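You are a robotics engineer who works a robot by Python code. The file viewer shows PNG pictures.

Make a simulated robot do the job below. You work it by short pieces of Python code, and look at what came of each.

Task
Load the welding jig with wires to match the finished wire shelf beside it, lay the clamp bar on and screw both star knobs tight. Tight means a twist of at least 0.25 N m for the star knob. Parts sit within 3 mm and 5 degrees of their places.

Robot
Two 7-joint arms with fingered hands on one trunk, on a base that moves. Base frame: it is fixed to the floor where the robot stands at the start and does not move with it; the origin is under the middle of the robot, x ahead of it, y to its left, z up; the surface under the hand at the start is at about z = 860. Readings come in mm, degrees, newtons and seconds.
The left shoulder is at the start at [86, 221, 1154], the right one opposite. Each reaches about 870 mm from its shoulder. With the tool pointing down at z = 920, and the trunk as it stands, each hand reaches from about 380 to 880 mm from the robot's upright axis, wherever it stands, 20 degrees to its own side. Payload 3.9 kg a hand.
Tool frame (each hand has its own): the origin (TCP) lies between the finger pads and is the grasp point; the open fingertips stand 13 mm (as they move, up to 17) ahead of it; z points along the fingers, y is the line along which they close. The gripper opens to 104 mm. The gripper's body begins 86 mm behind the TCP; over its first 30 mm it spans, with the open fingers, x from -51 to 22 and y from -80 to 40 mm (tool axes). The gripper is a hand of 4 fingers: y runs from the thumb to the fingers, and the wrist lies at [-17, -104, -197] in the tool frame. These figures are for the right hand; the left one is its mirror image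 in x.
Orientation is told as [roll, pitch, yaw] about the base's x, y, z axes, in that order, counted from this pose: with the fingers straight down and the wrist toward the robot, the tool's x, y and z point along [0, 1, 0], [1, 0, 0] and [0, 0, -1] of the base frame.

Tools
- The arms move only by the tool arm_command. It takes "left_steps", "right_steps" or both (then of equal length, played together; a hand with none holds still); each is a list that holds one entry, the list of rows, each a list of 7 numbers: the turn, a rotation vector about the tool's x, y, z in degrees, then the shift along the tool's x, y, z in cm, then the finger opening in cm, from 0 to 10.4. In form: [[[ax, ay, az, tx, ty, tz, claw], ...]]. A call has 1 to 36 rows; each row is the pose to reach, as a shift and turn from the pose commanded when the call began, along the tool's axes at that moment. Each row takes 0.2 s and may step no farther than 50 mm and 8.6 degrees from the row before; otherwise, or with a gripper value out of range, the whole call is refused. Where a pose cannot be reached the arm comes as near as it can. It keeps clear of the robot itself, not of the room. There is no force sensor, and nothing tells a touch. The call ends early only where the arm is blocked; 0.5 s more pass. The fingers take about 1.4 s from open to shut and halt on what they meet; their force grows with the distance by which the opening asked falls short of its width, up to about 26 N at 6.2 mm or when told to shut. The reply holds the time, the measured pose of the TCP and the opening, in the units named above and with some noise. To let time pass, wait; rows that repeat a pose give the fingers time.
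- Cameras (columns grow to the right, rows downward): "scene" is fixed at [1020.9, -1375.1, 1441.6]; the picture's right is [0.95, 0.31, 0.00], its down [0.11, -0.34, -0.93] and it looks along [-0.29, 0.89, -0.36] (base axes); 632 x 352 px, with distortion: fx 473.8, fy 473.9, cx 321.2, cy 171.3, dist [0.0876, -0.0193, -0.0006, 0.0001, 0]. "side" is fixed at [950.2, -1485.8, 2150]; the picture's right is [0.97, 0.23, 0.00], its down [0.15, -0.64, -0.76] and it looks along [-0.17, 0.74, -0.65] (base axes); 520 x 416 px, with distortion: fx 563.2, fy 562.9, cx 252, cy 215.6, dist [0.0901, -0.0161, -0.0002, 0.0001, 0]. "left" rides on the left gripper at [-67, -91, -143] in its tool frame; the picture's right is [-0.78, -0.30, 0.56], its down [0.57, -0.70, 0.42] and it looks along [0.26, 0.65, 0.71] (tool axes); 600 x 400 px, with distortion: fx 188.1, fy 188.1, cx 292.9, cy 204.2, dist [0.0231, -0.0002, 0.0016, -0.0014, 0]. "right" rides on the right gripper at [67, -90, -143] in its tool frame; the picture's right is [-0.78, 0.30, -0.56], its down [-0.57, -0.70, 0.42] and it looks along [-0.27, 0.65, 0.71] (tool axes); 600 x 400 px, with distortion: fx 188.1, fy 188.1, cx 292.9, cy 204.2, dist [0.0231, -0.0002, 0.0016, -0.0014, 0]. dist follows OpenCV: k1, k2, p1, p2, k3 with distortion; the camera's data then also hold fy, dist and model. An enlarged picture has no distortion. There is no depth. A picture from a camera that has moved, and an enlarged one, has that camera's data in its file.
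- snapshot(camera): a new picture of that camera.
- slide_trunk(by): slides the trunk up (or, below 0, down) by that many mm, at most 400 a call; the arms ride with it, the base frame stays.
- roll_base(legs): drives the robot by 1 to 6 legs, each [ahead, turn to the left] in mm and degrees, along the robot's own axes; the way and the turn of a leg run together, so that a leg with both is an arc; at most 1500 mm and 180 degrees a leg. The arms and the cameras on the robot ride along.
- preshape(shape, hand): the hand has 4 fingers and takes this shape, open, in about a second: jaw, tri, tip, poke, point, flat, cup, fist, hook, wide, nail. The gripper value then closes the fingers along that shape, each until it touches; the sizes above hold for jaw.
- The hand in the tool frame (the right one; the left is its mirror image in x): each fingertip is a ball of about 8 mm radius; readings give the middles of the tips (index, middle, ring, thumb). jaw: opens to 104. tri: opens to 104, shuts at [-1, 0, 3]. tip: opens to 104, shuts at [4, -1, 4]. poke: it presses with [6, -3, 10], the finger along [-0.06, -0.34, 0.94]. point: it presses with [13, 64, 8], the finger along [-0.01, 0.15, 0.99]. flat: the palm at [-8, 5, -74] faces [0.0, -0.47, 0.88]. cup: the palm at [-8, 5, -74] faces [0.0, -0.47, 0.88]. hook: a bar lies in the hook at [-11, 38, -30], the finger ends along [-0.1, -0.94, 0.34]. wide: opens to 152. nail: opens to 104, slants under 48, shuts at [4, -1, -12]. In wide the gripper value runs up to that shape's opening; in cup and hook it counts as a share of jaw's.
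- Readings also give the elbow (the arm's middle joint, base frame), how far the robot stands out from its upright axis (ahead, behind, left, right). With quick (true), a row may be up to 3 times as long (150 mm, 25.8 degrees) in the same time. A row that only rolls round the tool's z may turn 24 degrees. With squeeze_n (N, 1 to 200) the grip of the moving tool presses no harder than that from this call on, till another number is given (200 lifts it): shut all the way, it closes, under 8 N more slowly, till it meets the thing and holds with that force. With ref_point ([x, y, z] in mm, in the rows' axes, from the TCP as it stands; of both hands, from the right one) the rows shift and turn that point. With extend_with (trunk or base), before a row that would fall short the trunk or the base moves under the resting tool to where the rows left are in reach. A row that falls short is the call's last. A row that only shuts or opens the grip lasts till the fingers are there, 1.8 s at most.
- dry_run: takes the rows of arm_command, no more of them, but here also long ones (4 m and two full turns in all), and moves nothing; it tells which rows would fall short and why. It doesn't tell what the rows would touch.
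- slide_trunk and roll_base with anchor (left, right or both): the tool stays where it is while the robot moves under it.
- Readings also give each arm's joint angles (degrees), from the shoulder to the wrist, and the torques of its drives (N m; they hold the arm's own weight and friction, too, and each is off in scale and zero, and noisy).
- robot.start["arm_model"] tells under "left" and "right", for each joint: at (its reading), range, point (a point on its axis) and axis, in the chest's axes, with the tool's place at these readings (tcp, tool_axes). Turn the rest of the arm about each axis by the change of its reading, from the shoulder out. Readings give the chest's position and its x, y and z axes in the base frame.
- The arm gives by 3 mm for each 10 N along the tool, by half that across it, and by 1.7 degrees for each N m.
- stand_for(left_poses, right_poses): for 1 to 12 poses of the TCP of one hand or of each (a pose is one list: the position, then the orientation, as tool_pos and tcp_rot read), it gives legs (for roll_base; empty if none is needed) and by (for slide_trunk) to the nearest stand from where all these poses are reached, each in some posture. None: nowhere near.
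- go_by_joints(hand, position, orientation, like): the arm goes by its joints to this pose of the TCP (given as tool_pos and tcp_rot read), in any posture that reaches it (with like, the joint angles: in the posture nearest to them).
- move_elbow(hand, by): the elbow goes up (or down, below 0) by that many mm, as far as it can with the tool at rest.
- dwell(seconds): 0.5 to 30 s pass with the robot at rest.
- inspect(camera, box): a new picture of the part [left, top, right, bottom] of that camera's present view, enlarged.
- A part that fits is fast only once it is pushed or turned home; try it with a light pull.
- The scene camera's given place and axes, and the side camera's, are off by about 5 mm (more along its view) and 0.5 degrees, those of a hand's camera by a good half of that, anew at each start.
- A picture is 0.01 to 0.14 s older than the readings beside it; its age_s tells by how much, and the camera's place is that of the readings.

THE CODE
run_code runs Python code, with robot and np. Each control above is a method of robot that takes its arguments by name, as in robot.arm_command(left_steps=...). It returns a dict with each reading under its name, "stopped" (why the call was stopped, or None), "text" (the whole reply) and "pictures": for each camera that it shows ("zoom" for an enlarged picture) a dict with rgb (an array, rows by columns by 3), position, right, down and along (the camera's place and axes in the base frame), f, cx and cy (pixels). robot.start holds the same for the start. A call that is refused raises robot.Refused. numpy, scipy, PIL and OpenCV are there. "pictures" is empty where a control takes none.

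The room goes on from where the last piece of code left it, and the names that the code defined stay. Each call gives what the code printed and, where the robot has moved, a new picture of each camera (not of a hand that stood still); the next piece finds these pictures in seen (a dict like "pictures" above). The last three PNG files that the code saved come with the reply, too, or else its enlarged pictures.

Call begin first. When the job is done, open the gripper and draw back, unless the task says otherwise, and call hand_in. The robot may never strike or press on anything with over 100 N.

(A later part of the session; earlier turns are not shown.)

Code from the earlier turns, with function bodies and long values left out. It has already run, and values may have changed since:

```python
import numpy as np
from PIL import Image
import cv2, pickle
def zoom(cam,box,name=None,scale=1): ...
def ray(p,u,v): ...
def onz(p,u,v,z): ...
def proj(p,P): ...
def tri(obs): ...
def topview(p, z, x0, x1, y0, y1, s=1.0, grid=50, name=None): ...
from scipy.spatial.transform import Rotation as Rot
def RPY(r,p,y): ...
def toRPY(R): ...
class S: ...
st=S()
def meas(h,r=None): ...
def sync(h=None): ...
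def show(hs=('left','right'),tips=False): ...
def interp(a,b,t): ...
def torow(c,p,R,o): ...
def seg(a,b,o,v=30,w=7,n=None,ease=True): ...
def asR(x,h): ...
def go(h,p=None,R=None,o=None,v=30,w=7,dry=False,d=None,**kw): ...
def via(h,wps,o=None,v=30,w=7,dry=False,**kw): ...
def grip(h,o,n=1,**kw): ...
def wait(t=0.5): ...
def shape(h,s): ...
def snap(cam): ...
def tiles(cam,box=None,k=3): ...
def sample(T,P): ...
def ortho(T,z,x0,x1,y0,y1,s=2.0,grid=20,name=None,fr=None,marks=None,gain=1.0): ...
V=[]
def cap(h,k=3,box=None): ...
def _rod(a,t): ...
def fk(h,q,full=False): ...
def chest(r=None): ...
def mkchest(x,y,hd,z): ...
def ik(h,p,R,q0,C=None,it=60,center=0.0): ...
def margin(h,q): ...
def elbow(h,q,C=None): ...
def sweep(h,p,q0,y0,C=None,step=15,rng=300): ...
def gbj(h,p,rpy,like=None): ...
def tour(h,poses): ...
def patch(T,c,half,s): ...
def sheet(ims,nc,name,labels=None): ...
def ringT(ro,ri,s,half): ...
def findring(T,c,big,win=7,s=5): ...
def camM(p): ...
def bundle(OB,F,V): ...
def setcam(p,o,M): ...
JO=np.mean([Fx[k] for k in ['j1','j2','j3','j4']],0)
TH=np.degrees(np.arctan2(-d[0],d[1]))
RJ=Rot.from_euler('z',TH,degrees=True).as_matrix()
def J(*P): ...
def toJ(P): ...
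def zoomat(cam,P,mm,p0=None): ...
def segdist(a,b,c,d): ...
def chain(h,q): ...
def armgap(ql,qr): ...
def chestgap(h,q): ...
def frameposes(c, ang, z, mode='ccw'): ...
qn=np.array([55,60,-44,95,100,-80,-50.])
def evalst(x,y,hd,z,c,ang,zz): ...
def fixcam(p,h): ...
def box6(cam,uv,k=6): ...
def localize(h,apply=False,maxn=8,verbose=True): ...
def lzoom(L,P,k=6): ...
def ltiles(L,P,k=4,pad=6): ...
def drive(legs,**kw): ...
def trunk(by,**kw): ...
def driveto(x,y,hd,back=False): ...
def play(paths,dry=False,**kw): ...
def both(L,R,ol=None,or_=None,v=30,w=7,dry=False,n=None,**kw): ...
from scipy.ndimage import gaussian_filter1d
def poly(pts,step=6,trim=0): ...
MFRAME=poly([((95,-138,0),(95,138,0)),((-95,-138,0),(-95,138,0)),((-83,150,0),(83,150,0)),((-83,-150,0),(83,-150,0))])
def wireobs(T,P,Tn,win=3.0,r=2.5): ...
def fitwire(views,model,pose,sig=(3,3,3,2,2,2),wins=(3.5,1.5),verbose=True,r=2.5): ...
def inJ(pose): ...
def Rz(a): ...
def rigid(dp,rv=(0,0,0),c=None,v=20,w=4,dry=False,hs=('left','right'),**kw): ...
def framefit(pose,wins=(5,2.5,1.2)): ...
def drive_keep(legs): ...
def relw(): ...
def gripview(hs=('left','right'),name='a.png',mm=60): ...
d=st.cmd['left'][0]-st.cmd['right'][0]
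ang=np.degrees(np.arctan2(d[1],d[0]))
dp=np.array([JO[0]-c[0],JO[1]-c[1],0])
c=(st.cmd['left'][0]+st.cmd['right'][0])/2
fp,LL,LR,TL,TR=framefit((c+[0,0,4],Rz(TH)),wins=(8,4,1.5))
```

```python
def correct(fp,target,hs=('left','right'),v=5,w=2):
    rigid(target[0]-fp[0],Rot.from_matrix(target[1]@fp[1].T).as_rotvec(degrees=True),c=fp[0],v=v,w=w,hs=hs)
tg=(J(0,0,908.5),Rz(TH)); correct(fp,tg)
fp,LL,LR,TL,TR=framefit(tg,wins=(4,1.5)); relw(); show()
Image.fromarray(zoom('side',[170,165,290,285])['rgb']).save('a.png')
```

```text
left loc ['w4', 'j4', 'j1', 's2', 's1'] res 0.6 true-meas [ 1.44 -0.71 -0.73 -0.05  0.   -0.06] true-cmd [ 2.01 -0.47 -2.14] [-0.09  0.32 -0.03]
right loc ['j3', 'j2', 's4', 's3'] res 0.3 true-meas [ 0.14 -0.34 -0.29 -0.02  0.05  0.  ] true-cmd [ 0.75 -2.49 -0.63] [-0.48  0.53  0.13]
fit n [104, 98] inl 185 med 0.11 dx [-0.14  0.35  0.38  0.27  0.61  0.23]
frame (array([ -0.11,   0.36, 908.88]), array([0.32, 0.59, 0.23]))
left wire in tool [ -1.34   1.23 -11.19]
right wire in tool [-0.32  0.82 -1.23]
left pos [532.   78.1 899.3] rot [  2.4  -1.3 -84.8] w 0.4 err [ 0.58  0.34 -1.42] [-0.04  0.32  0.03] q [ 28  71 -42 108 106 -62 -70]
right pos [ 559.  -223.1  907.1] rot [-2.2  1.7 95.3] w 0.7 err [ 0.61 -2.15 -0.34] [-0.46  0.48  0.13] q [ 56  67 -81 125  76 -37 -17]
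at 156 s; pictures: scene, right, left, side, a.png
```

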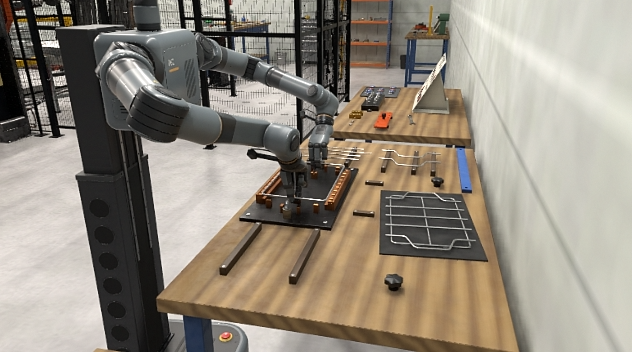

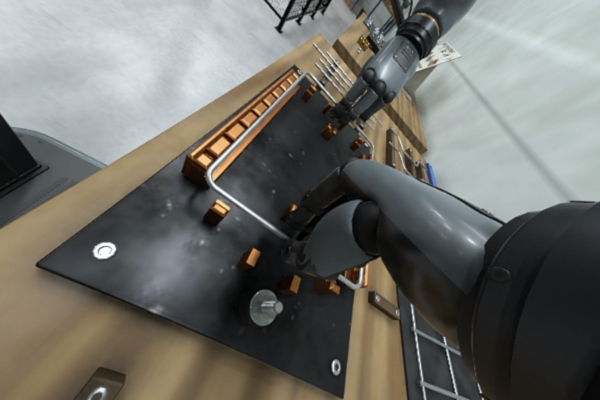

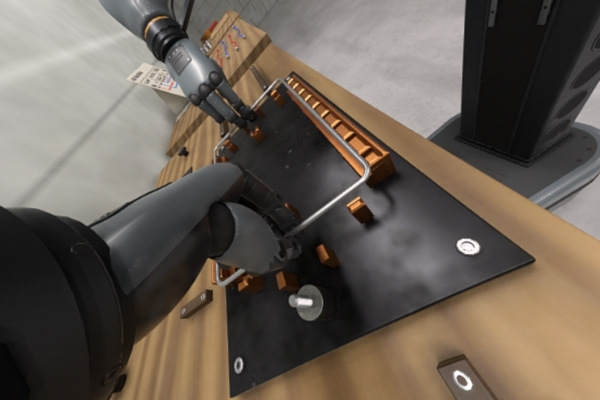

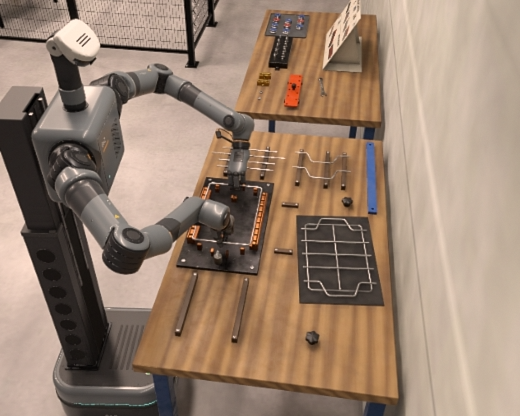

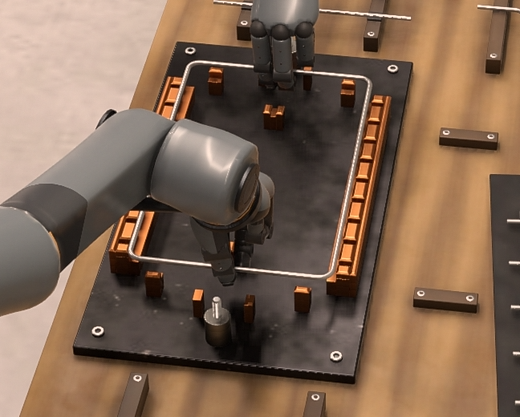

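```python
tg=(J(0,0,896),Rz(TH)); correct(fp,tg,v=2.5)
fp,LL,LR,TL,TR=framefit(tg,wins=(4,1.5)); relw(); show(tips=True)
gripview()
```

```text
left loc ['j4', 'j1', 's2'] res 0.6 true-meas [-0.07 -0.5  -1.2  -0.02  0.12 -0.07] true-cmd [ 0.78  0.88 -1.48] [-0.13  0.32 -0.39]
right loc ['j3', 'j2', 's4', 's3'] res 0.3 true-meas [-0.37 -0.04 -0.7  -0.01  0.11  0.03] true-cmd [-1.12 -0.69 -0.4 ] [-0.43  0.48 -0.2 ]
fit n [103, 99] inl 158 med 0.17 dx [ 0.03  0.63  0.46  0.02  0.16 -0.31]
frame (array([  0.08,   0.63, 896.46]), array([ 0.03,  0.16, -0.31]))
left wire in tool [  0.7    2.07 -10.96]
right wire in tool [-1.3  -0.51 -1.31]
left pos [533.1  78.9 886.8] rot [  3.1  -1.7 -85.4] w 0.4 err [ 0.85  1.48 -0.18] [-0.11  0.2  -0.32] q [ 27  70 -42 106 106 -61 -72]
   tips [[-7.1, 6.6, 2.6], [10.7, 4.7, 2.3], [30.3, -4.5, -64.3], [0.4, -1.6, 1.0]] tq [12.04, 5.18, 8.86, 2.19, 0.32, 0.44, 0.07]
right pos [ 557.2 -222.   895.7] rot [-2.9  2.  94.7] w 0.7 err [-0.76 -0.64  0.3 ] [-0.43  0.37 -0.23] q [ 55  66 -82 124  72 -36 -15]
   tips [[7.5, 6.4, 3.8], [-10.7, 8.0, 3.8], [-29.7, -4.1, -64.2], [0.1, -6.8, 2.0]] tq [13.62, 4.02, 9.2, 3.56, -0.65, 1.11, 0.07]
at 159 s; pictures: scene, right, left, side, a.png
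```

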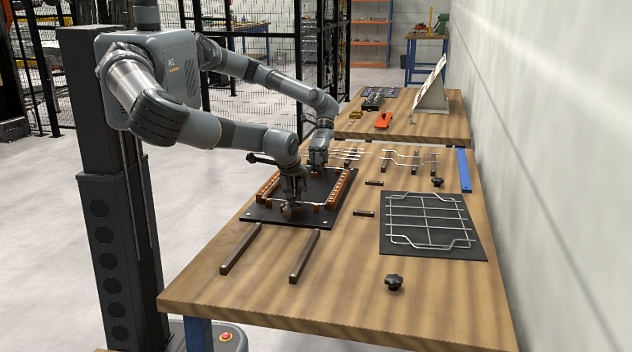

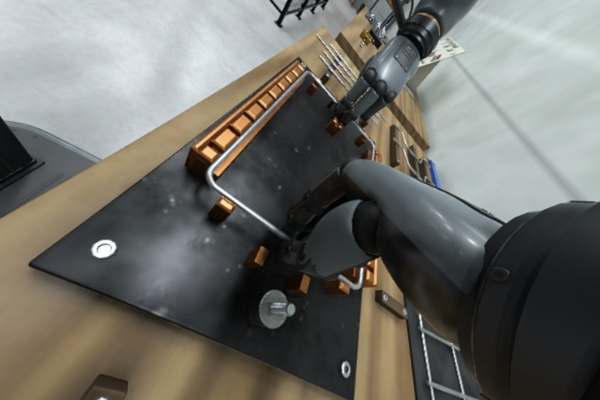

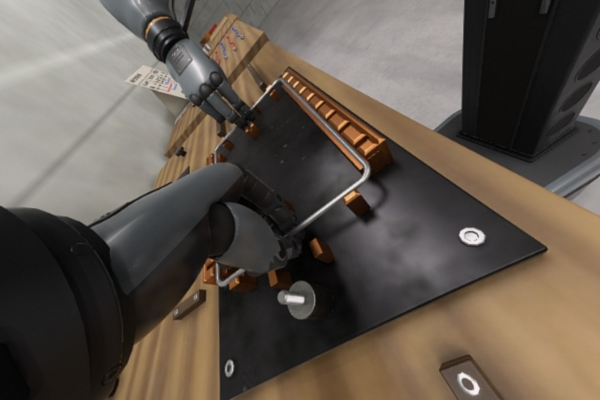

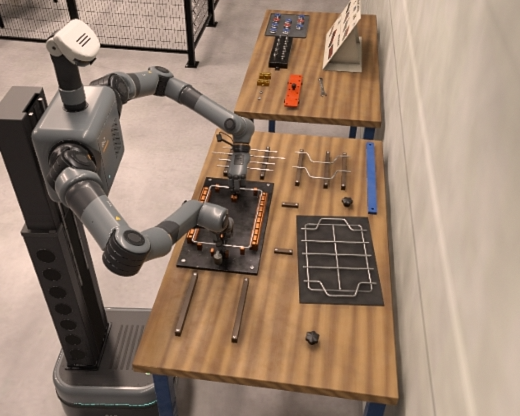

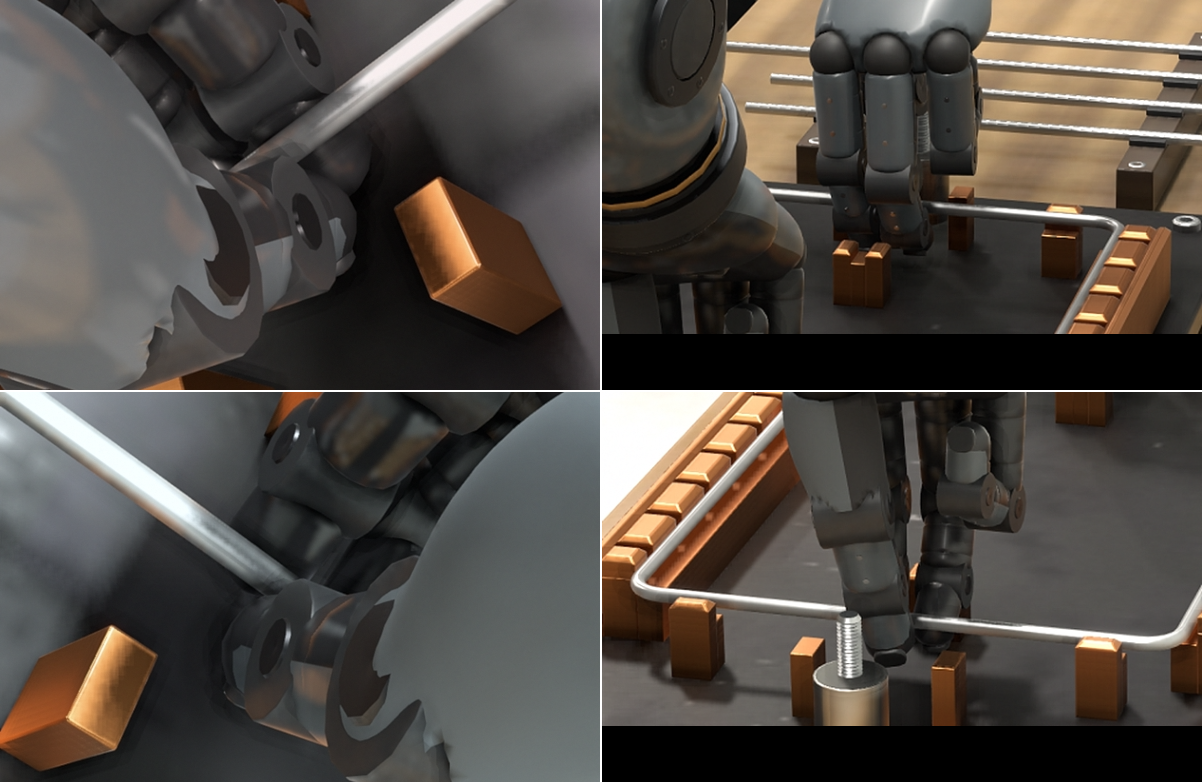

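```python
cl,cr=st.cmd['left'],st.cmd['right']
both((cl[0]+[0,0,-0.5],cl[1]),(cr[0]+[0,0,-3],cr[1]),n=2)
play({h:[(*st.cmd[h],o) for o in (5,9,13,17)] for h in ('left','right')}); wait(0.5); show(tips=True)
rigid([0,0,55],v=8)
fp,LL,LR,TL,TR=framefit((J(0,0,892.5),Rz(TH)),wins=(4,1.5))
ims=[np.array(ortho(T,892.5,-135,135,-240,240,2.5,grid=0,fr=J)) for T in (TL,TR)]
sheet(ims,1,'a.png')
```

```text
left pos [533.2  78.7 885.1] rot [  3.1  -1.7 -85.4] w 16.8 err [ 0.95  1.28 -1.38] [-0.11  0.2  -0.32] q [ 27  70 -42 106 105 -61 -72]
   tips [[-8.5, 16.5, 4.9], [10.6, 15.6, 3.8], [29.7, -7.1, -54.8], [0.2, -16.6, 2.5]] tq [11.5, 5.42, 8.8, 1.57, -0.11, 0.25, 0.01]
right pos [ 557.8 -223.9  891.9] rot [-2.9  1.9 94.8] w 18.1 err [-0.16 -2.54 -0.5 ] [-0.33  0.38 -0.13] q [ 55  66 -82 124  72 -36 -16]
   tips [[7.6, 17.5, 3.9], [-10.6, 16.0, 4.2], [-29.9, -6.7, -53.8], [-0.8, -16.6, 2.8]] tq [13.1, 4.18, 8.74, 3.57, -0.64, 1.01, 0.05]
left loc ['w4', 'j4', 'j1', 's2', 's1'] res 0.3 true-meas [ 0.24 -0.95  0.14 -0.03 -0.04  0.04] true-cmd [-0.31  0.13  0.16] [-0.14  0.16 -0.29]
right loc ['f3', 'j3', 'j2', 's4', 's3'] res 0.3 true-meas [ 0.29  0.1   0.23  0.02 -0.09 -0.01] true-cmd [-0.36 -1.34 -0.27] [-0.41  0.38 -0.14]
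fit n [97, 85] inl 142 med 0.19 dx [ 3.17  1.1   0.16 -0.06 -0.24 -0.05]
frame (array([  3.25,   0.81, 892.66]), array([-0.08, -0.24, -0.05]))
at 166 s; pictures: scene, right, left, side, a.png
```

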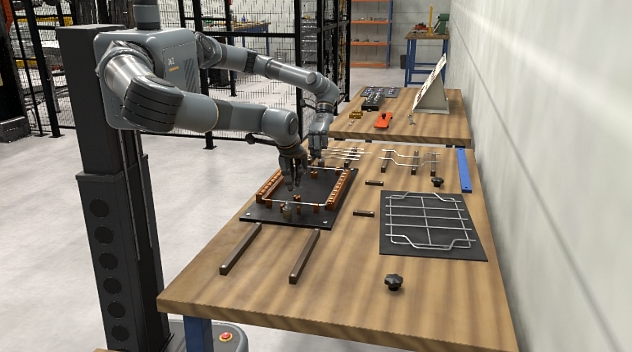

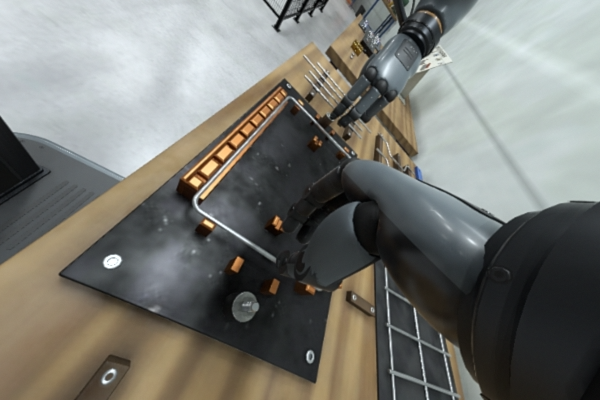

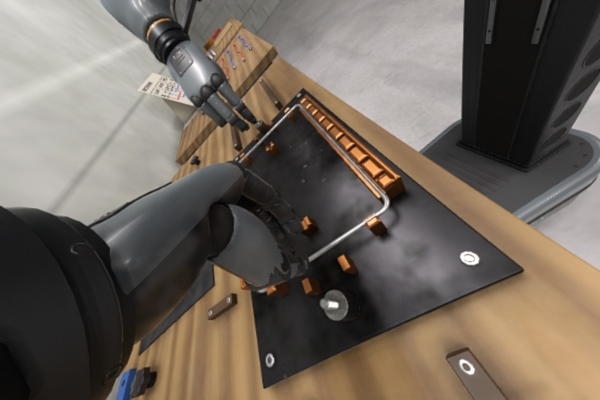

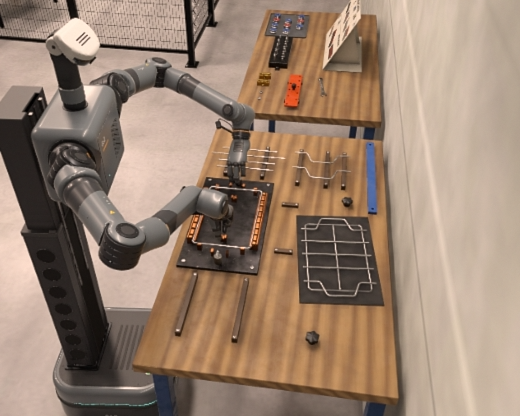

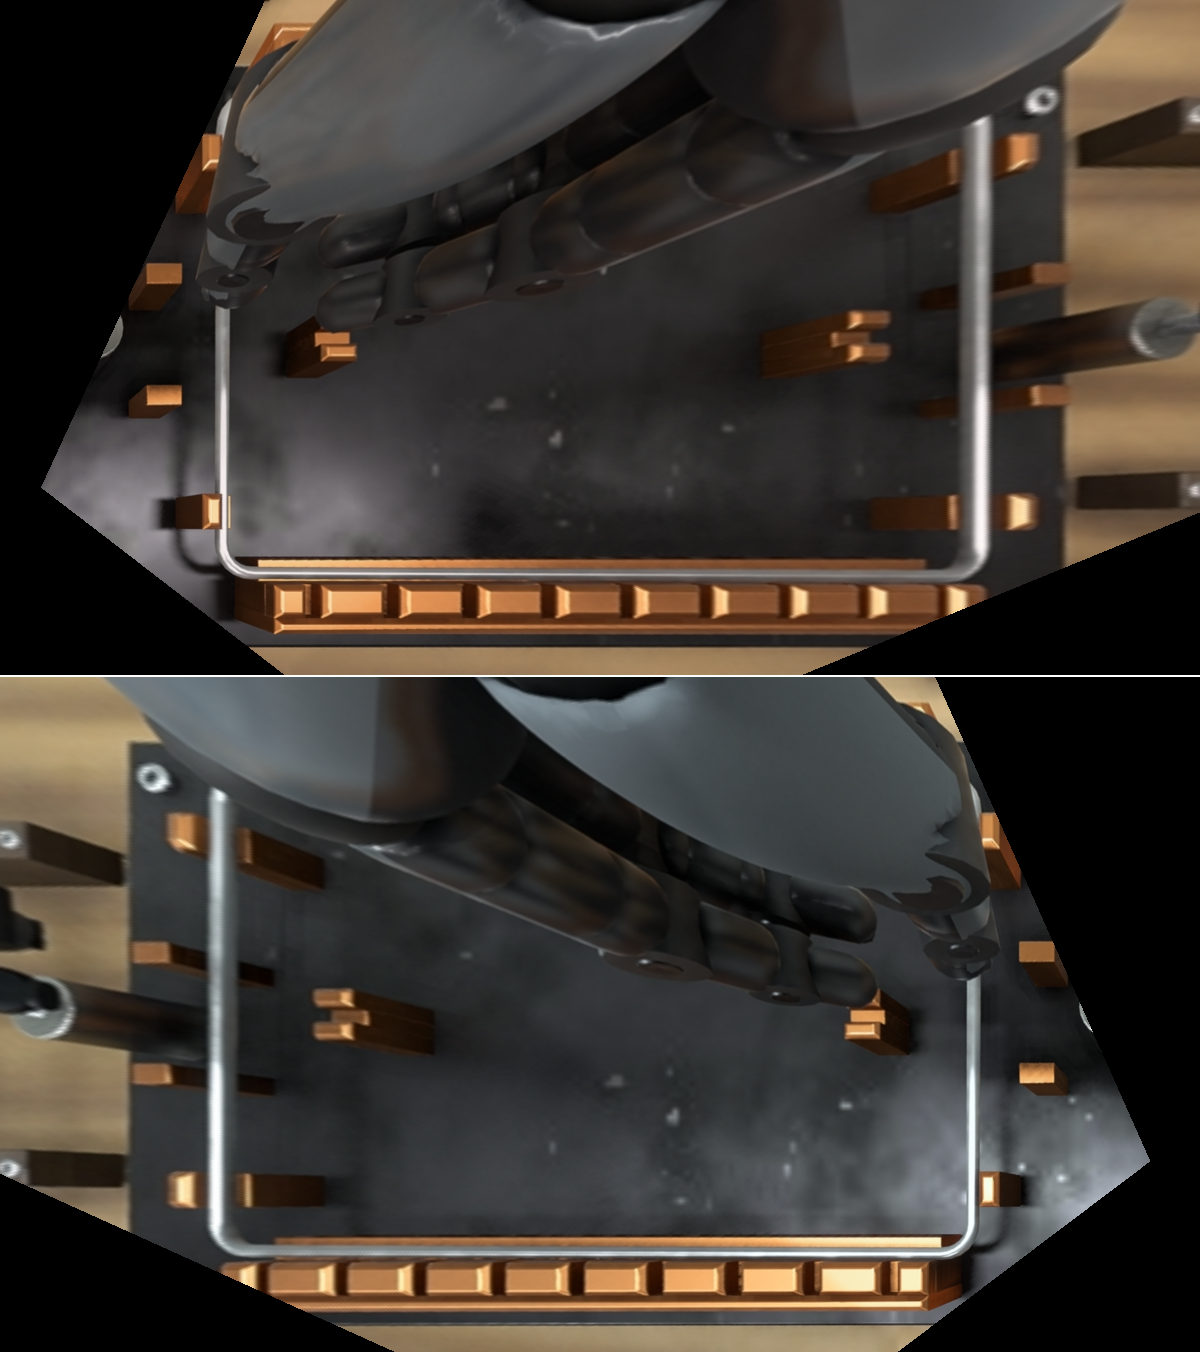

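```python
both((J(0,170,1020),RPY(0,0,TH-80)),(J(0,-200,1020),RPY(0,0,TH+80)))
both((J(70,-20,1010),RPY(0,0,TH-30)),(J(-20,-420,1060),RPY(0,0,TH+50)))
LL=localize('left'); 
JB=J(np.array([[a,b,890] for a in (-125,125) for b in (-225,0,225)]))
TL=ltiles(LL,JB,4)
print(inJ(fitwire([TL],MFRAME,(J(0,0,892.6),Rz(TH)),sig=(3,3,.01,.01,.01,2),wins=(1.5,1))))
ortho(TL,892.5,-135,135,-240,240,3,grid=0,fr=J,name='a.png')
```

```text
left loc ['f3', 'j2', 's4', 's2', 'f1', 's3', 's1', 'b6'] res 0.6 true-meas [ 0.49 -0.88  0.23  0.04 -0.05  0.03] true-cmd [-0.07 -0.48 -0.47] [-0.02  0.31 -0.23]
fit n [86] inl 63 med 0.26 dx [ 0.66  0.93  0.   -0.   -0.   -0.62]
(array([  0.74,   0.87, 892.6 ]), array([-0.  , -0.  , -0.62]))
at 170 s; pictures: scene, right, left, side, a.png
```

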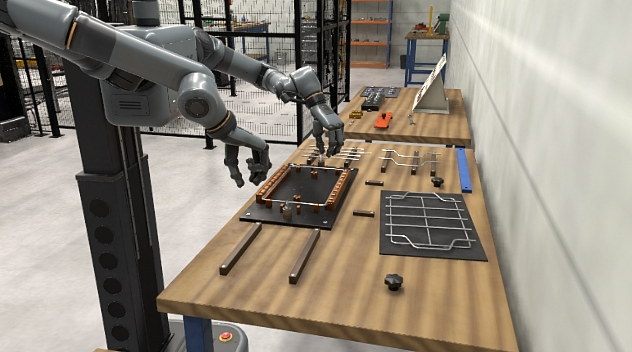

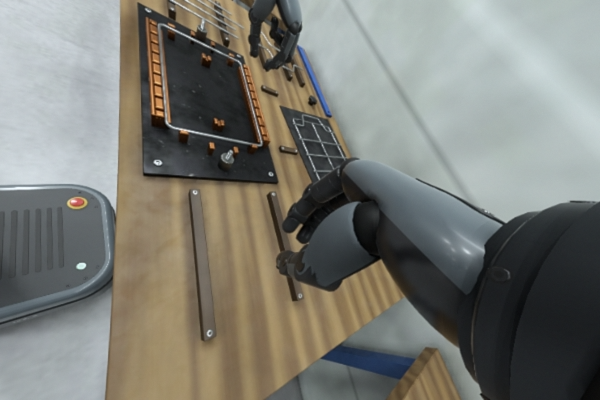

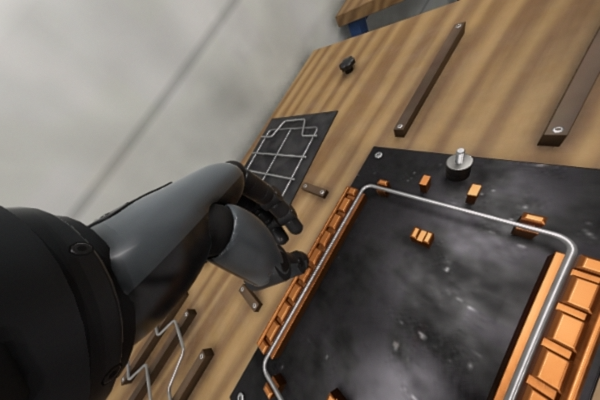

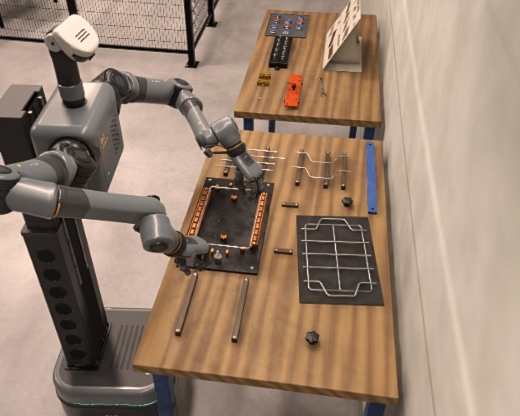

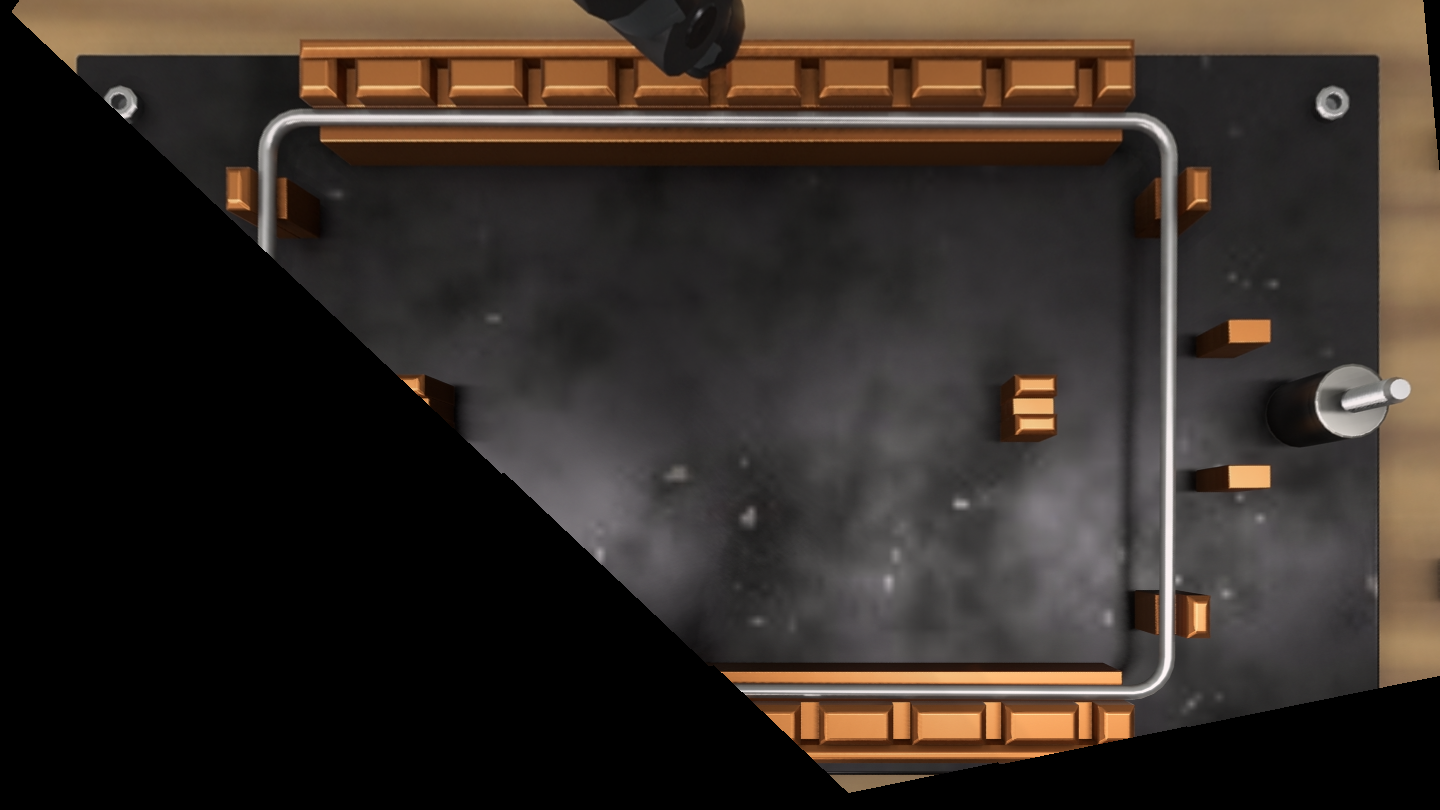

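```python
def circ(c,r,n=48):
    t=np.linspace(0,2*np.pi,n); return np.array(c)+np.stack([r*np.cos(t),r*np.sin(t),0*t],1)
def virt(T,c,half,px=300,lines=(),up=(0,0,1),gain=1):
    o=T[0]['position']; a=np.array(c)-o; L=np.linalg.norm(a); a/=L; rt=np.cross(a,up)
    if np.linalg.norm(rt)<0.05: rt=np.cross(a,[1,0,0])
    rt/=np.linalg.norm(rt); dn=np.cross(a,rt); s=(np.arange(px)-(px-1)/2)*2*half/px
    U,W=np.meshgrid(s,s); P=np.array(c)+U.reshape(-1,1)*rt+W.reshape(-1,1)*dn
    im=sample(T,P).reshape(px,px,3)
    if gain!=1: im=255*(im/255)**(1/gain)
    cam=dict(position=o,right=rt,down=dn,along=a,f=L*px/(2*half),cx=(px-1)/2,cy=(px-1)/2)
    im=np.ascontiguousarray(np.clip(im,0,255).astype(np.uint8))
    for l in lines:
        cv2.polylines(im,[np.round(proj(cam,l)*16).astype(np.int32)],False,(255,0,0),1,cv2.LINE_AA,4)
    cam['rgb']=im; return cam
ims=[];labs=[]
for sg,idx in ((1,(4,5,7,15,16,19)),(-1,(1,2,4,7,8,13))):
    for i in idx:
        b=205*sg; ims.append(virt(V[i]['C'],J(0,b,905),32,236,[circ(J(0,b,900),12),circ(J(0,b,928),3),circ(J(0,b,872),12)])['rgb']); labs.append(i)
sheet(ims,6,'a.png',labs)
```

```text
at 170 s; pictures: a.png
```

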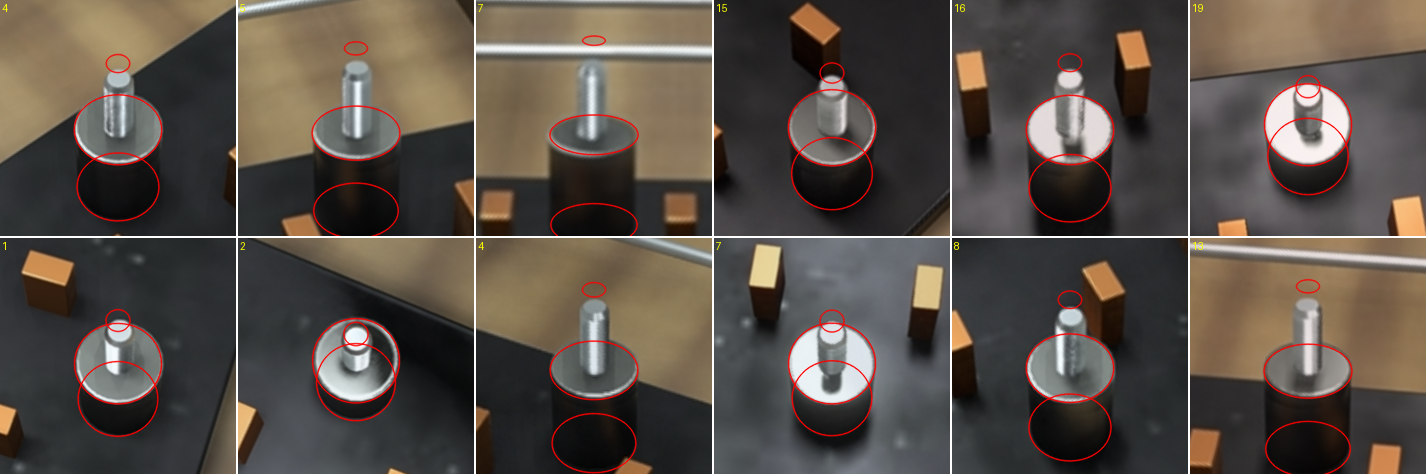

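```python
tasks=[(J(10,381,885),TH-90),(J(0,0,895),TH),(J(30,297,885),TH-90),(J(30,423,885),TH-90),(J(22,-60,900),TH-90),(J(22,60,900),TH-90),(J(293,275,885),TH-90),(J(293,375,885),TH-90),(J(-7,-175,900),TH-90)]
res=[]
for x in (100,150,200):
  for y in (-100,-30,40):
    for hd in (0,15,30):
      for z in (1200,1270):
        C=mkchest(x,y,hd,z); ms=[]
        for p,yw in tasks:
            q,e=ik('left',p,RPY(0,0,yw),qn,C,center=0.3,it=35); ms.append(round(margin('left',q)) if e<1 else -99)
            if e>1: break
        res.append((min(ms),x,y,hd,z,ms))
res.sort(key=lambda r:-r[0])
for r_ in res[:10]: print(r_)
```

```text
(17, 150, 40, 0, 1270, [18, 17, 17, 26, 42, 25, 42, 36, 25])
(11, 200, -30, 0, 1270, [20, 23, 13, 28, 24, 11, 41, 34, 38])
(11, 200, 40, 15, 1200, [11, 11, 11, 19, 33, 21, 39, 33, 13])
(10, 150, -30, 0, 1200, [23, 10, 16, 30, 26, 12, 35, 27, 40])
(10, 150, 40, 0, 1200, [13, 12, 10, 20, 35, 18, 39, 33, 29])
(9, 200, 40, 15, 1270, [17, 18, 18, 24, 30, 28, 41, 36, 9])
(8, 200, 40, 0, 1270, [10, 20, 8, 18, 34, 17, 46, 40, 26])
(7, 200, -100, 0, 1270, [31, 16, 22, 39, 16, 7, 36, 27, 28])
(7, 200, -30, 15, 1200, [19, 7, 15, 28, 29, 15, 35, 28, 25])
(4, 200, -30, 0, 1200, [12, 8, 8, 21, 17, 4, 38, 32, 33])
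at 170 s; pictures: none, as the robot has not moved
```

```python
both((J(40,0,1060),RPY(0,0,TH-50)),(J(20,-380,1060),RPY(0,0,TH+50)))
driveto(150,5,3); trunk(20); show()
go('left',J(10,381,1000),TH-90,o=20); go('left',J(10,381,930),v=20)
LL=localize('left',apply=True); show()
MS=lambda L:poly([((-L/2,0,0),(L/2,0,0))],step=5,trim=3)
TL=ltiles(LL,J(np.array([[a,b,882.5] for a in (-150,0,170) for b in (290,430)])),4)
ortho(TL,882.7,-160,180,260,460,3.5,grid=10,fr=J,name='a.png')
```

```text
base [144.0, -0.8, 2.7] None
chest [146.0, -0.4, 1303.0] None
left pos [ 641.6   97.7 1079.9] rot [ -0.2   0.2 -53.5] w 16.8 err [0. 0. 0.] [0. 0. 0.] q [ 44  65 -47 130  69 -60  14]
right pos [ 599.4 -281.6 1081.9] rot [ 0.1  0.2 46.6] w 18.6 err [0. 0. 0.] [0. 0. 0.] q [ 51 118 -64 138 111 -31 -17]
left loc ['w3', 'w1', 'w4', 'j4'] res 0.6 true-meas [-0.32  0.59 -0.34 -0.03  0.04  0.03] true-cmd [-0.28  0.63 -1.14] [-0.01 -0.16  0.07]
left pos [522.1 306.9 929.2] rot [  0.2   0.  -84.9] w 20.1 err [ 0.32 -0.59  0.34] [ 0.03 -0.04 -0.03] q [ 11  92 -35 122 116 -49 -72]
right pos [ 599.4 -281.5 1081.9] rot [ 0.1  0.3 46.6] w 18.6 err [0.  0.1 0. ] [-0.07  0.07  0.  ] q [ 51 118 -63 138 112 -31 -17]
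at 186 s; pictures: scene, right, left, side, a.png
```

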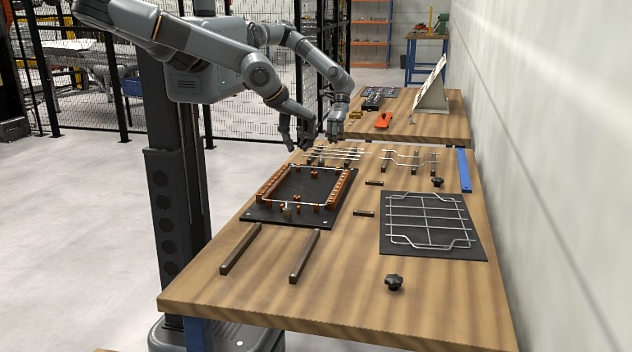

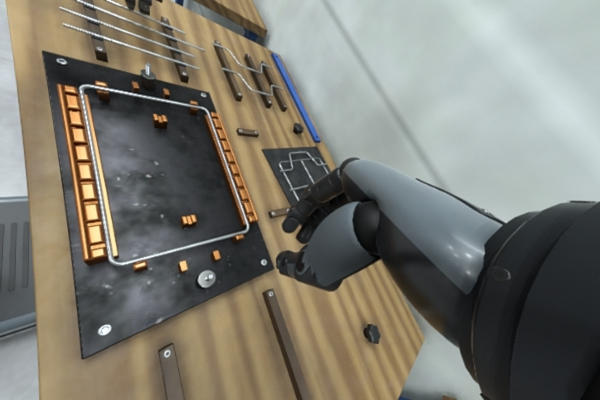

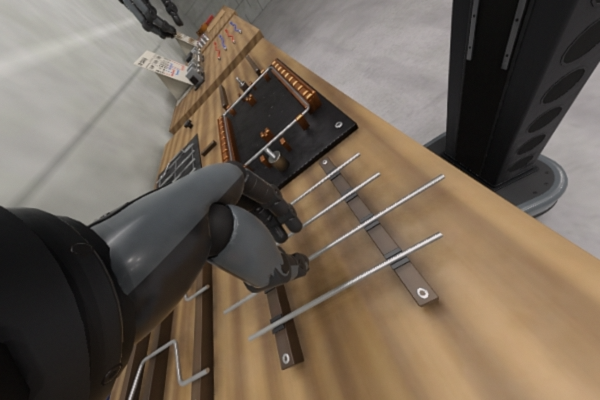

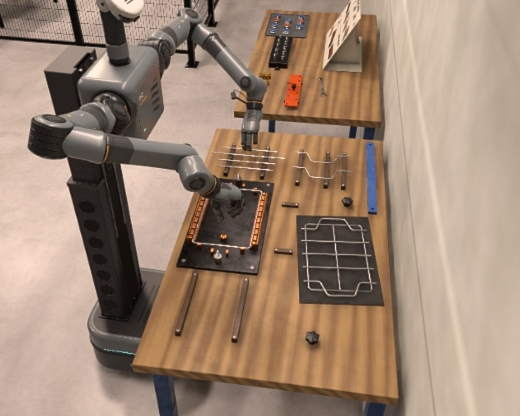

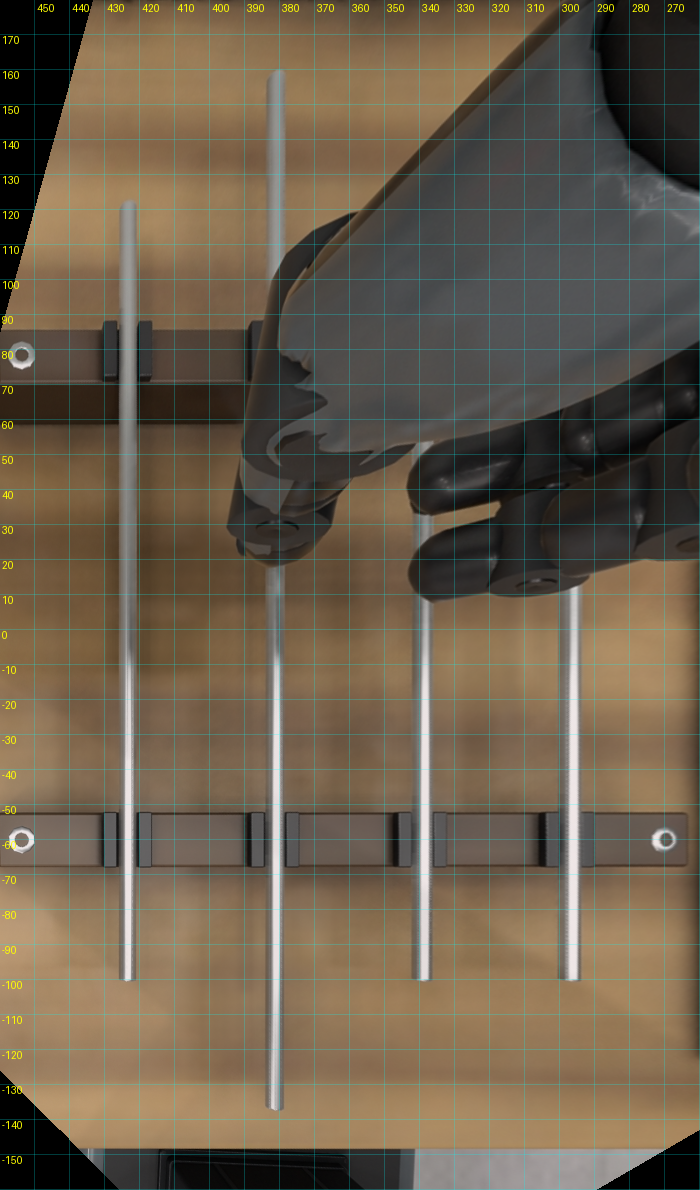

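```python
go('right',J(20,40,1000),TH+75,o=60)
go('left',J(10.1,381.2,885.7),TH-90,v=12); show(['left'])
grip('left',9); grip('left',0,squeeze_n=5); show(['left'],tips=True)
go('left',d=[0,0,25],v=8); show(['left'],tips=True)
def wireend(T,P,t,win=4,r=2.5):
    # P guess of end centre, t outward unit axis; returns signed shift along t
    d=P-T[0]['position']; d/=np.linalg.norm(d); c=abs(d@t); ex=r*c/np.sqrt(1-c*c)
    n=np.cross(t,d); n/=np.linalg.norm(n); s=np.arange(-win-1,win+1,0.1)
    Q=P+(s+ex)[:,None,None]*t+np.array([-.5,0,.5])[None,:,None]*n
    col=sample(T,Q.reshape(-1,3)).reshape(len(s),3,3).mean(1)
    g=np.linalg.norm(gaussian_filter1d(np.log(col+25),2.5,axis=0,order=1),axis=1)[10:-10]*10
    j=np.argmax(g); return round(float(s[j+10]),2),round(float(g[j]),2)
def rodfit(pose,L,wins=(7,3,1.2),hs=('left','right'),k=4,sig=(.01,5,5,.01,3,3),pic='a.png'):
    Ls=[localize(h) for h in hs]; M=MS(L); Pw=M[0]@pose[1].T+pose[0]
    Ts=[ltiles(l,Pw,k,pad=12) for l in Ls]
    wp=fitwire(Ts,M,pose,sig=(5,5,5,3,3,3),wins=wins)
    t=wp[1][:,0]; c=wp[0]+t*((pose[0]-wp[0])@t); ims=[]; es={}
    for T,h in zip(Ts,hs):
        for sg in (1,-1):
            E=c+sg*t*L/2; s,g=wireend(T,E,sg*t); es[h,sg]=(sg*s,g)
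            a=np.linspace(0,2*np.pi,30); ring=E+2.5*(np.outer(np.cos(a),wp[1][:,1])+np.outer(np.sin(a),wp[1][:,2]))
            ims.append(virt(T,E,14,330,[ring,np.array([E,E-sg*t*20])])['rgb'])
    sheet(ims,4,pic,[str(k_)+str(v_) for k_,v_ in es.items()]); print('ends',es)
    wp=(c,wp[1]); tl=Ls[0]['tool']
    print('rod',toJ(c),'dir',(t@RJ).round(4).tolist(),'in tool',tl[1].T@(c-tl[0]),(tl[1].T@t).round(3).tolist())
    return wp,Ls,Ts,es
wp,Ls,Ts,es=rodfit((J(10.1,381.2,908),Rz(TH)),293.2)
```

```text
left pos [520.7 305.9 887.8] rot [  0.2   0.  -84.9] w 20.1 err [-1.44 -1.16  2.1 ] [ 0.02 -0.2   0.04] q [ 10  85 -40 117 110 -48 -73]
left pos [520.8 306.  888.1] rot [  0.2   0.  -84.9] w 7.6 err [-1.34 -1.06  2.4 ] [ 0.02 -0.2   0.04] q [ 10  85 -40 117 110 -48 -73]
   tips [[-8.1, 9.8, 2.5], [10.9, 9.7, 2.9], [29.2, -5.9, -63.4], [-0.4, -7.7, 1.8]] tq [7.59, 6.96, 7.52, 1.26, -0.13, 0.22, 0.02]
left pos [522.  306.9 913.7] rot [  0.2   0.  -84.9] w 0.0 err [-0.14 -0.16  3.  ] [ 0.02 -0.2   0.04] q [ 10  88 -37 120 113 -49 -72]
   tips [[-6.6, 6.6, 3.6], [10.7, 4.8, 4.0], [29.6, -7.0, -53.9], [-0.7, -6.1, 3.0]] tq [7.34, 6.82, 7.92, 0.85, -0.04, 0.23, -0.06]
left loc ['w3', 'w1', 'w4', 'j4'] res 0.3 true-meas [ 0.11 -0.87  0.26 -0.01 -0.    0.06] true-cmd [-0.23 -1.03  3.16] [ 0.01 -0.2   0.1 ]
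right loc ['j4', 'w4', 'w2', 'w3', 'w1'] res 0.4 true-meas [ 0.14  0.84  0.07  0.01  0.03 -0.03] true-cmd [-1.33 -0.21 -0.83] [-0.17  0.16  0.02]
fit n [35, 37] inl 54 med 0.12 dx [-0.2   5.96 -4.52  0.02 -0.19 -0.29]
ends {('left', 1): (-1.5, 0.07), ('left', -1): (0.2, 3.54), ('right', 1): (-1.8, 0.03), ('right', -1): (2.5, 0.02)}
rod [ 10.15 387.15 903.48] dir [1.0, -0.005, 0.0034] in tool [ 0.34 -6.96 10.38] [1.0, 0.007, 0.0]
at 194 s; pictures: scene, right, left, side, a.png
```

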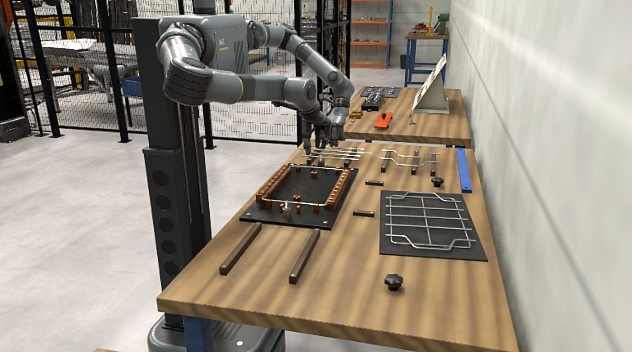

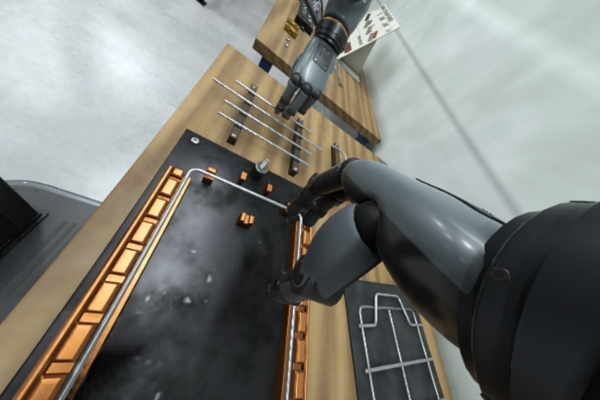

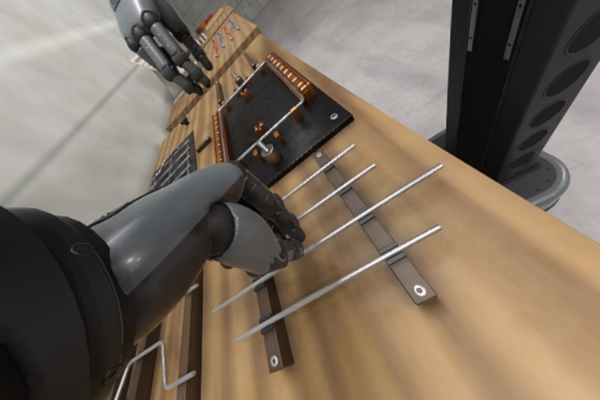

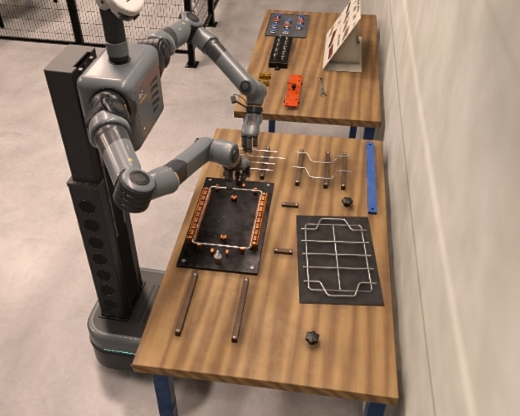

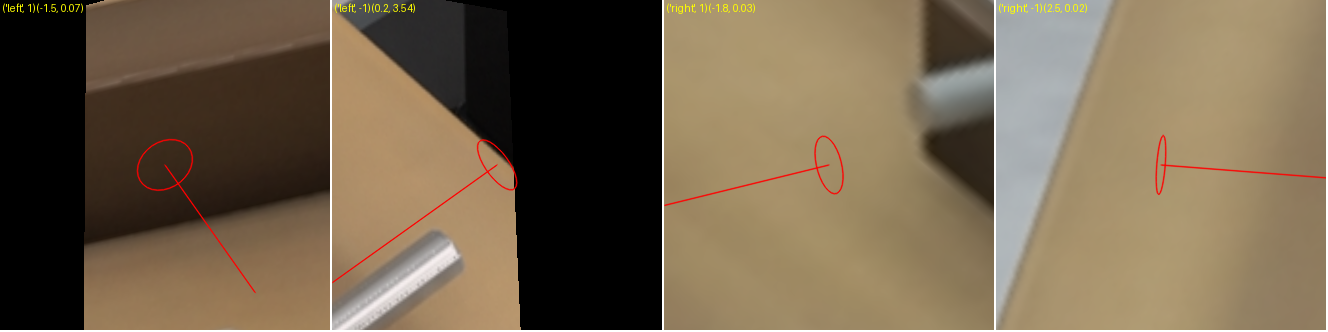

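```python
def servo(h,p,R,tol=0.6,n=3,v=10,**kw):
    p=np.array(p,float); R=asR(R,h); go(h,p,R,v=v,**kw)
    for i in range(n):
        L=localize(h,verbose=False,maxn=5); e=L['tool'][0]-p; er=Rot.from_matrix(L['tool'][1]@R.T).as_rotvec(degrees=True)
        print(' servo',h,L['n'],e,er,'chest',st.last['chest position'][2])
        if np.abs(e).max()<tol and np.abs(er).max()<0.35: break
        if i==n-1: break
        st.cmd[h]=L['tool']; go(h,p,R,v=v,**kw)
    return L
grip('left',20)
wp,Ls,Ts,es=rodfit((J(10.1,381.2,882.8),Rz(TH)),293.2,wins=(3,1.2))
LL=servo('left',J(10.1,381.2,885.0),TH-90); show(['left'],tips=True)
```

```text
left loc ['w3', 'w1', 'w4', 'j4'] res 0.3 true-meas [ 0.06 -0.88  0.22 -0.01 -0.    0.06] true-cmd [-0.18 -1.04  3.02] [ 0.01 -0.2   0.11]
right loc ['j4', 'w4', 'w2', 'w3', 'w1'] res 0.4 true-meas [ 0.13  0.79  0.06  0.01  0.03 -0.03] true-cmd [-1.34 -0.26 -0.84] [-0.17  0.16  0.02]
fit n [45, 58] inl 85 med 0.03 dx [ 0.02 -0.26 -0.28  0.   -0.05 -0.01]
ends {('left', 1): (0.1, 0.47), ('left', -1): (0.2, 0.9), ('right', 1): (0.1, 0.12), ('right', -1): (0.2, 0.51)}
rod [ 10.1  380.94 882.52] dir [1.0, -0.0002, 0.0009] in tool [ 0.17 -0.76 31.2 ] [1.0, 0.002, 0.003]
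 servo left 4 [-1.36 -1.61  0.65] [ 0.02 -0.19  0.04] chest 1304.7
 servo left 4 [1.66 1.19 0.42] [-0.21  0.38  0.09] chest 1304.7
 servo left 4 [ 0.84 -0.65  0.98] [ 0.34  0.15 -0.51] chest 1304.7
left pos [522.  307.  885.2] rot [ -0.1   0.4 -85.5] w 18.4 err [-0.14 -0.06  0.2 ] [ 0.39  0.13 -0.55] q [ 10  84 -40 117 109 -49 -73]
   tips [[-7.1, 17.9, 4.4], [10.7, 18.0, 4.4], [29.9, -6.8, -54.1], [0.2, -17.2, 3.3]] tq [8.26, 6.66, 7.69, 1.19, -0.11, 0.18, 0.01]
at 200 s; pictures: scene, left, side, a.png
```

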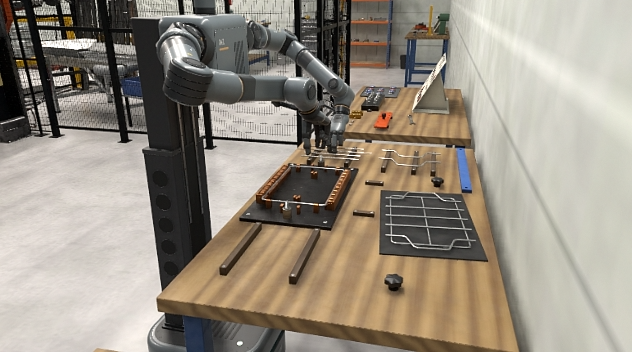

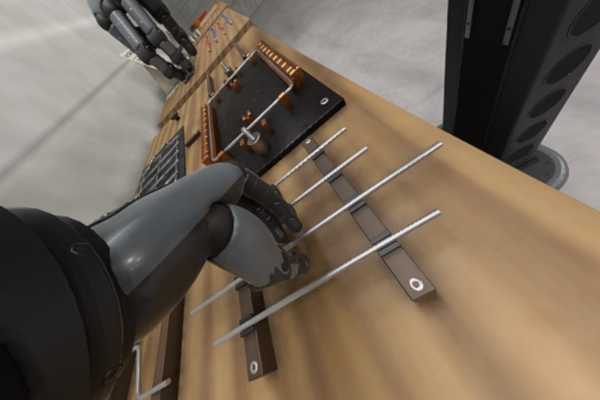

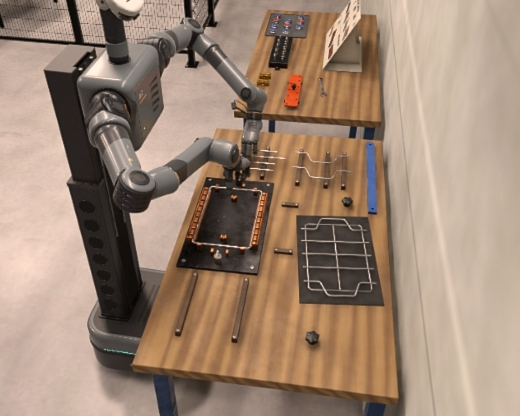

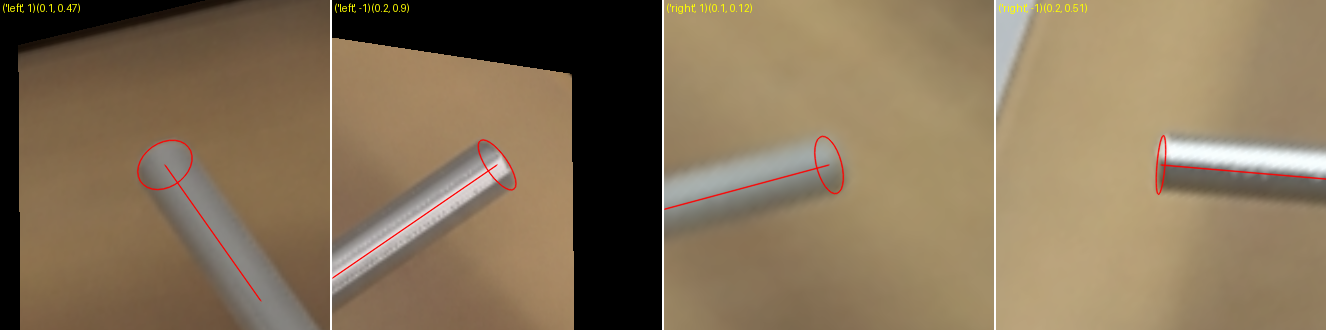

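```python
p0=localize('left',verbose=False,maxn=4)['tool']; print(toJ(p0[0]))
for d in ([0,0,-0.4],[0,0,-0.4],[0,0,1],[0,0,-1],[0,0,2],[0,0,-2],[0,0,5],[0,0,-5]):
    c=st.cmd['left']; play({'left':[(c[0]+d,c[1],st.op['left'])]})
    L=localize('left',verbose=False,maxn=4); p1=L['tool']; print(d,p1[0]-p0[0],Rot.from_matrix(p1[1]@p0[1].T).as_rotvec(degrees=True),'true-meas',p1[0]-L['meas'][0],toJ(p1[0])); p0=p1
Image.new('RGB',(8,8)).save('a.png')
```

```text
[ 11.   380.45 885.96]
[0, 0, -0.4] [-0.59  0.99 -0.95] [ 0.05 -0.03 -0.03] true-meas [1.41 1.38 0.51] [ 10.5  381.49 885.01]
[0, 0, -0.4] [-0.01  0.06  0.13] [-0. -0.  0.] true-meas [1.4  1.34 0.54] [ 10.49 381.55 885.14]
[0, 0, 1] [-1.31 -0.06  0.65] [-0.05  0.03 -0.04] true-meas [0.5  0.48 0.29] [  9.18 381.6  885.79]
[0, 0, -1] [-0.5  -1.71 -3.1 ] [0.02 0.01 0.02] true-meas [-0.31 -0.83 -0.81] [  8.54 379.95 882.69]
[0, 0, 2] [-0.15  1.73  4.53] [0.07 0.01 0.01] true-meas [-0.76  0.01  0.02] [  8.54 381.69 887.22]
[0, 0, -2] [ 1.16 -1.63 -4.41] [-0.1  -0.01 -0.  ] true-meas [-0.59 -0.13 -0.19] [  9.55 379.96 882.81]
[0, 0, 5] [0.03 0.38 4.85] [-0.03  0.02  0.06] true-meas [ 0.24 -0.15 -0.73] [  9.62 380.33 887.67]
[0, 0, -5] [-0.5   0.09 -2.48] [ 0.04 -0.04 -0.01] true-meas [-0.46  0.14  0.39] [  9.13 380.47 885.19]
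at 209 s; pictures: scene, side, a.png
```

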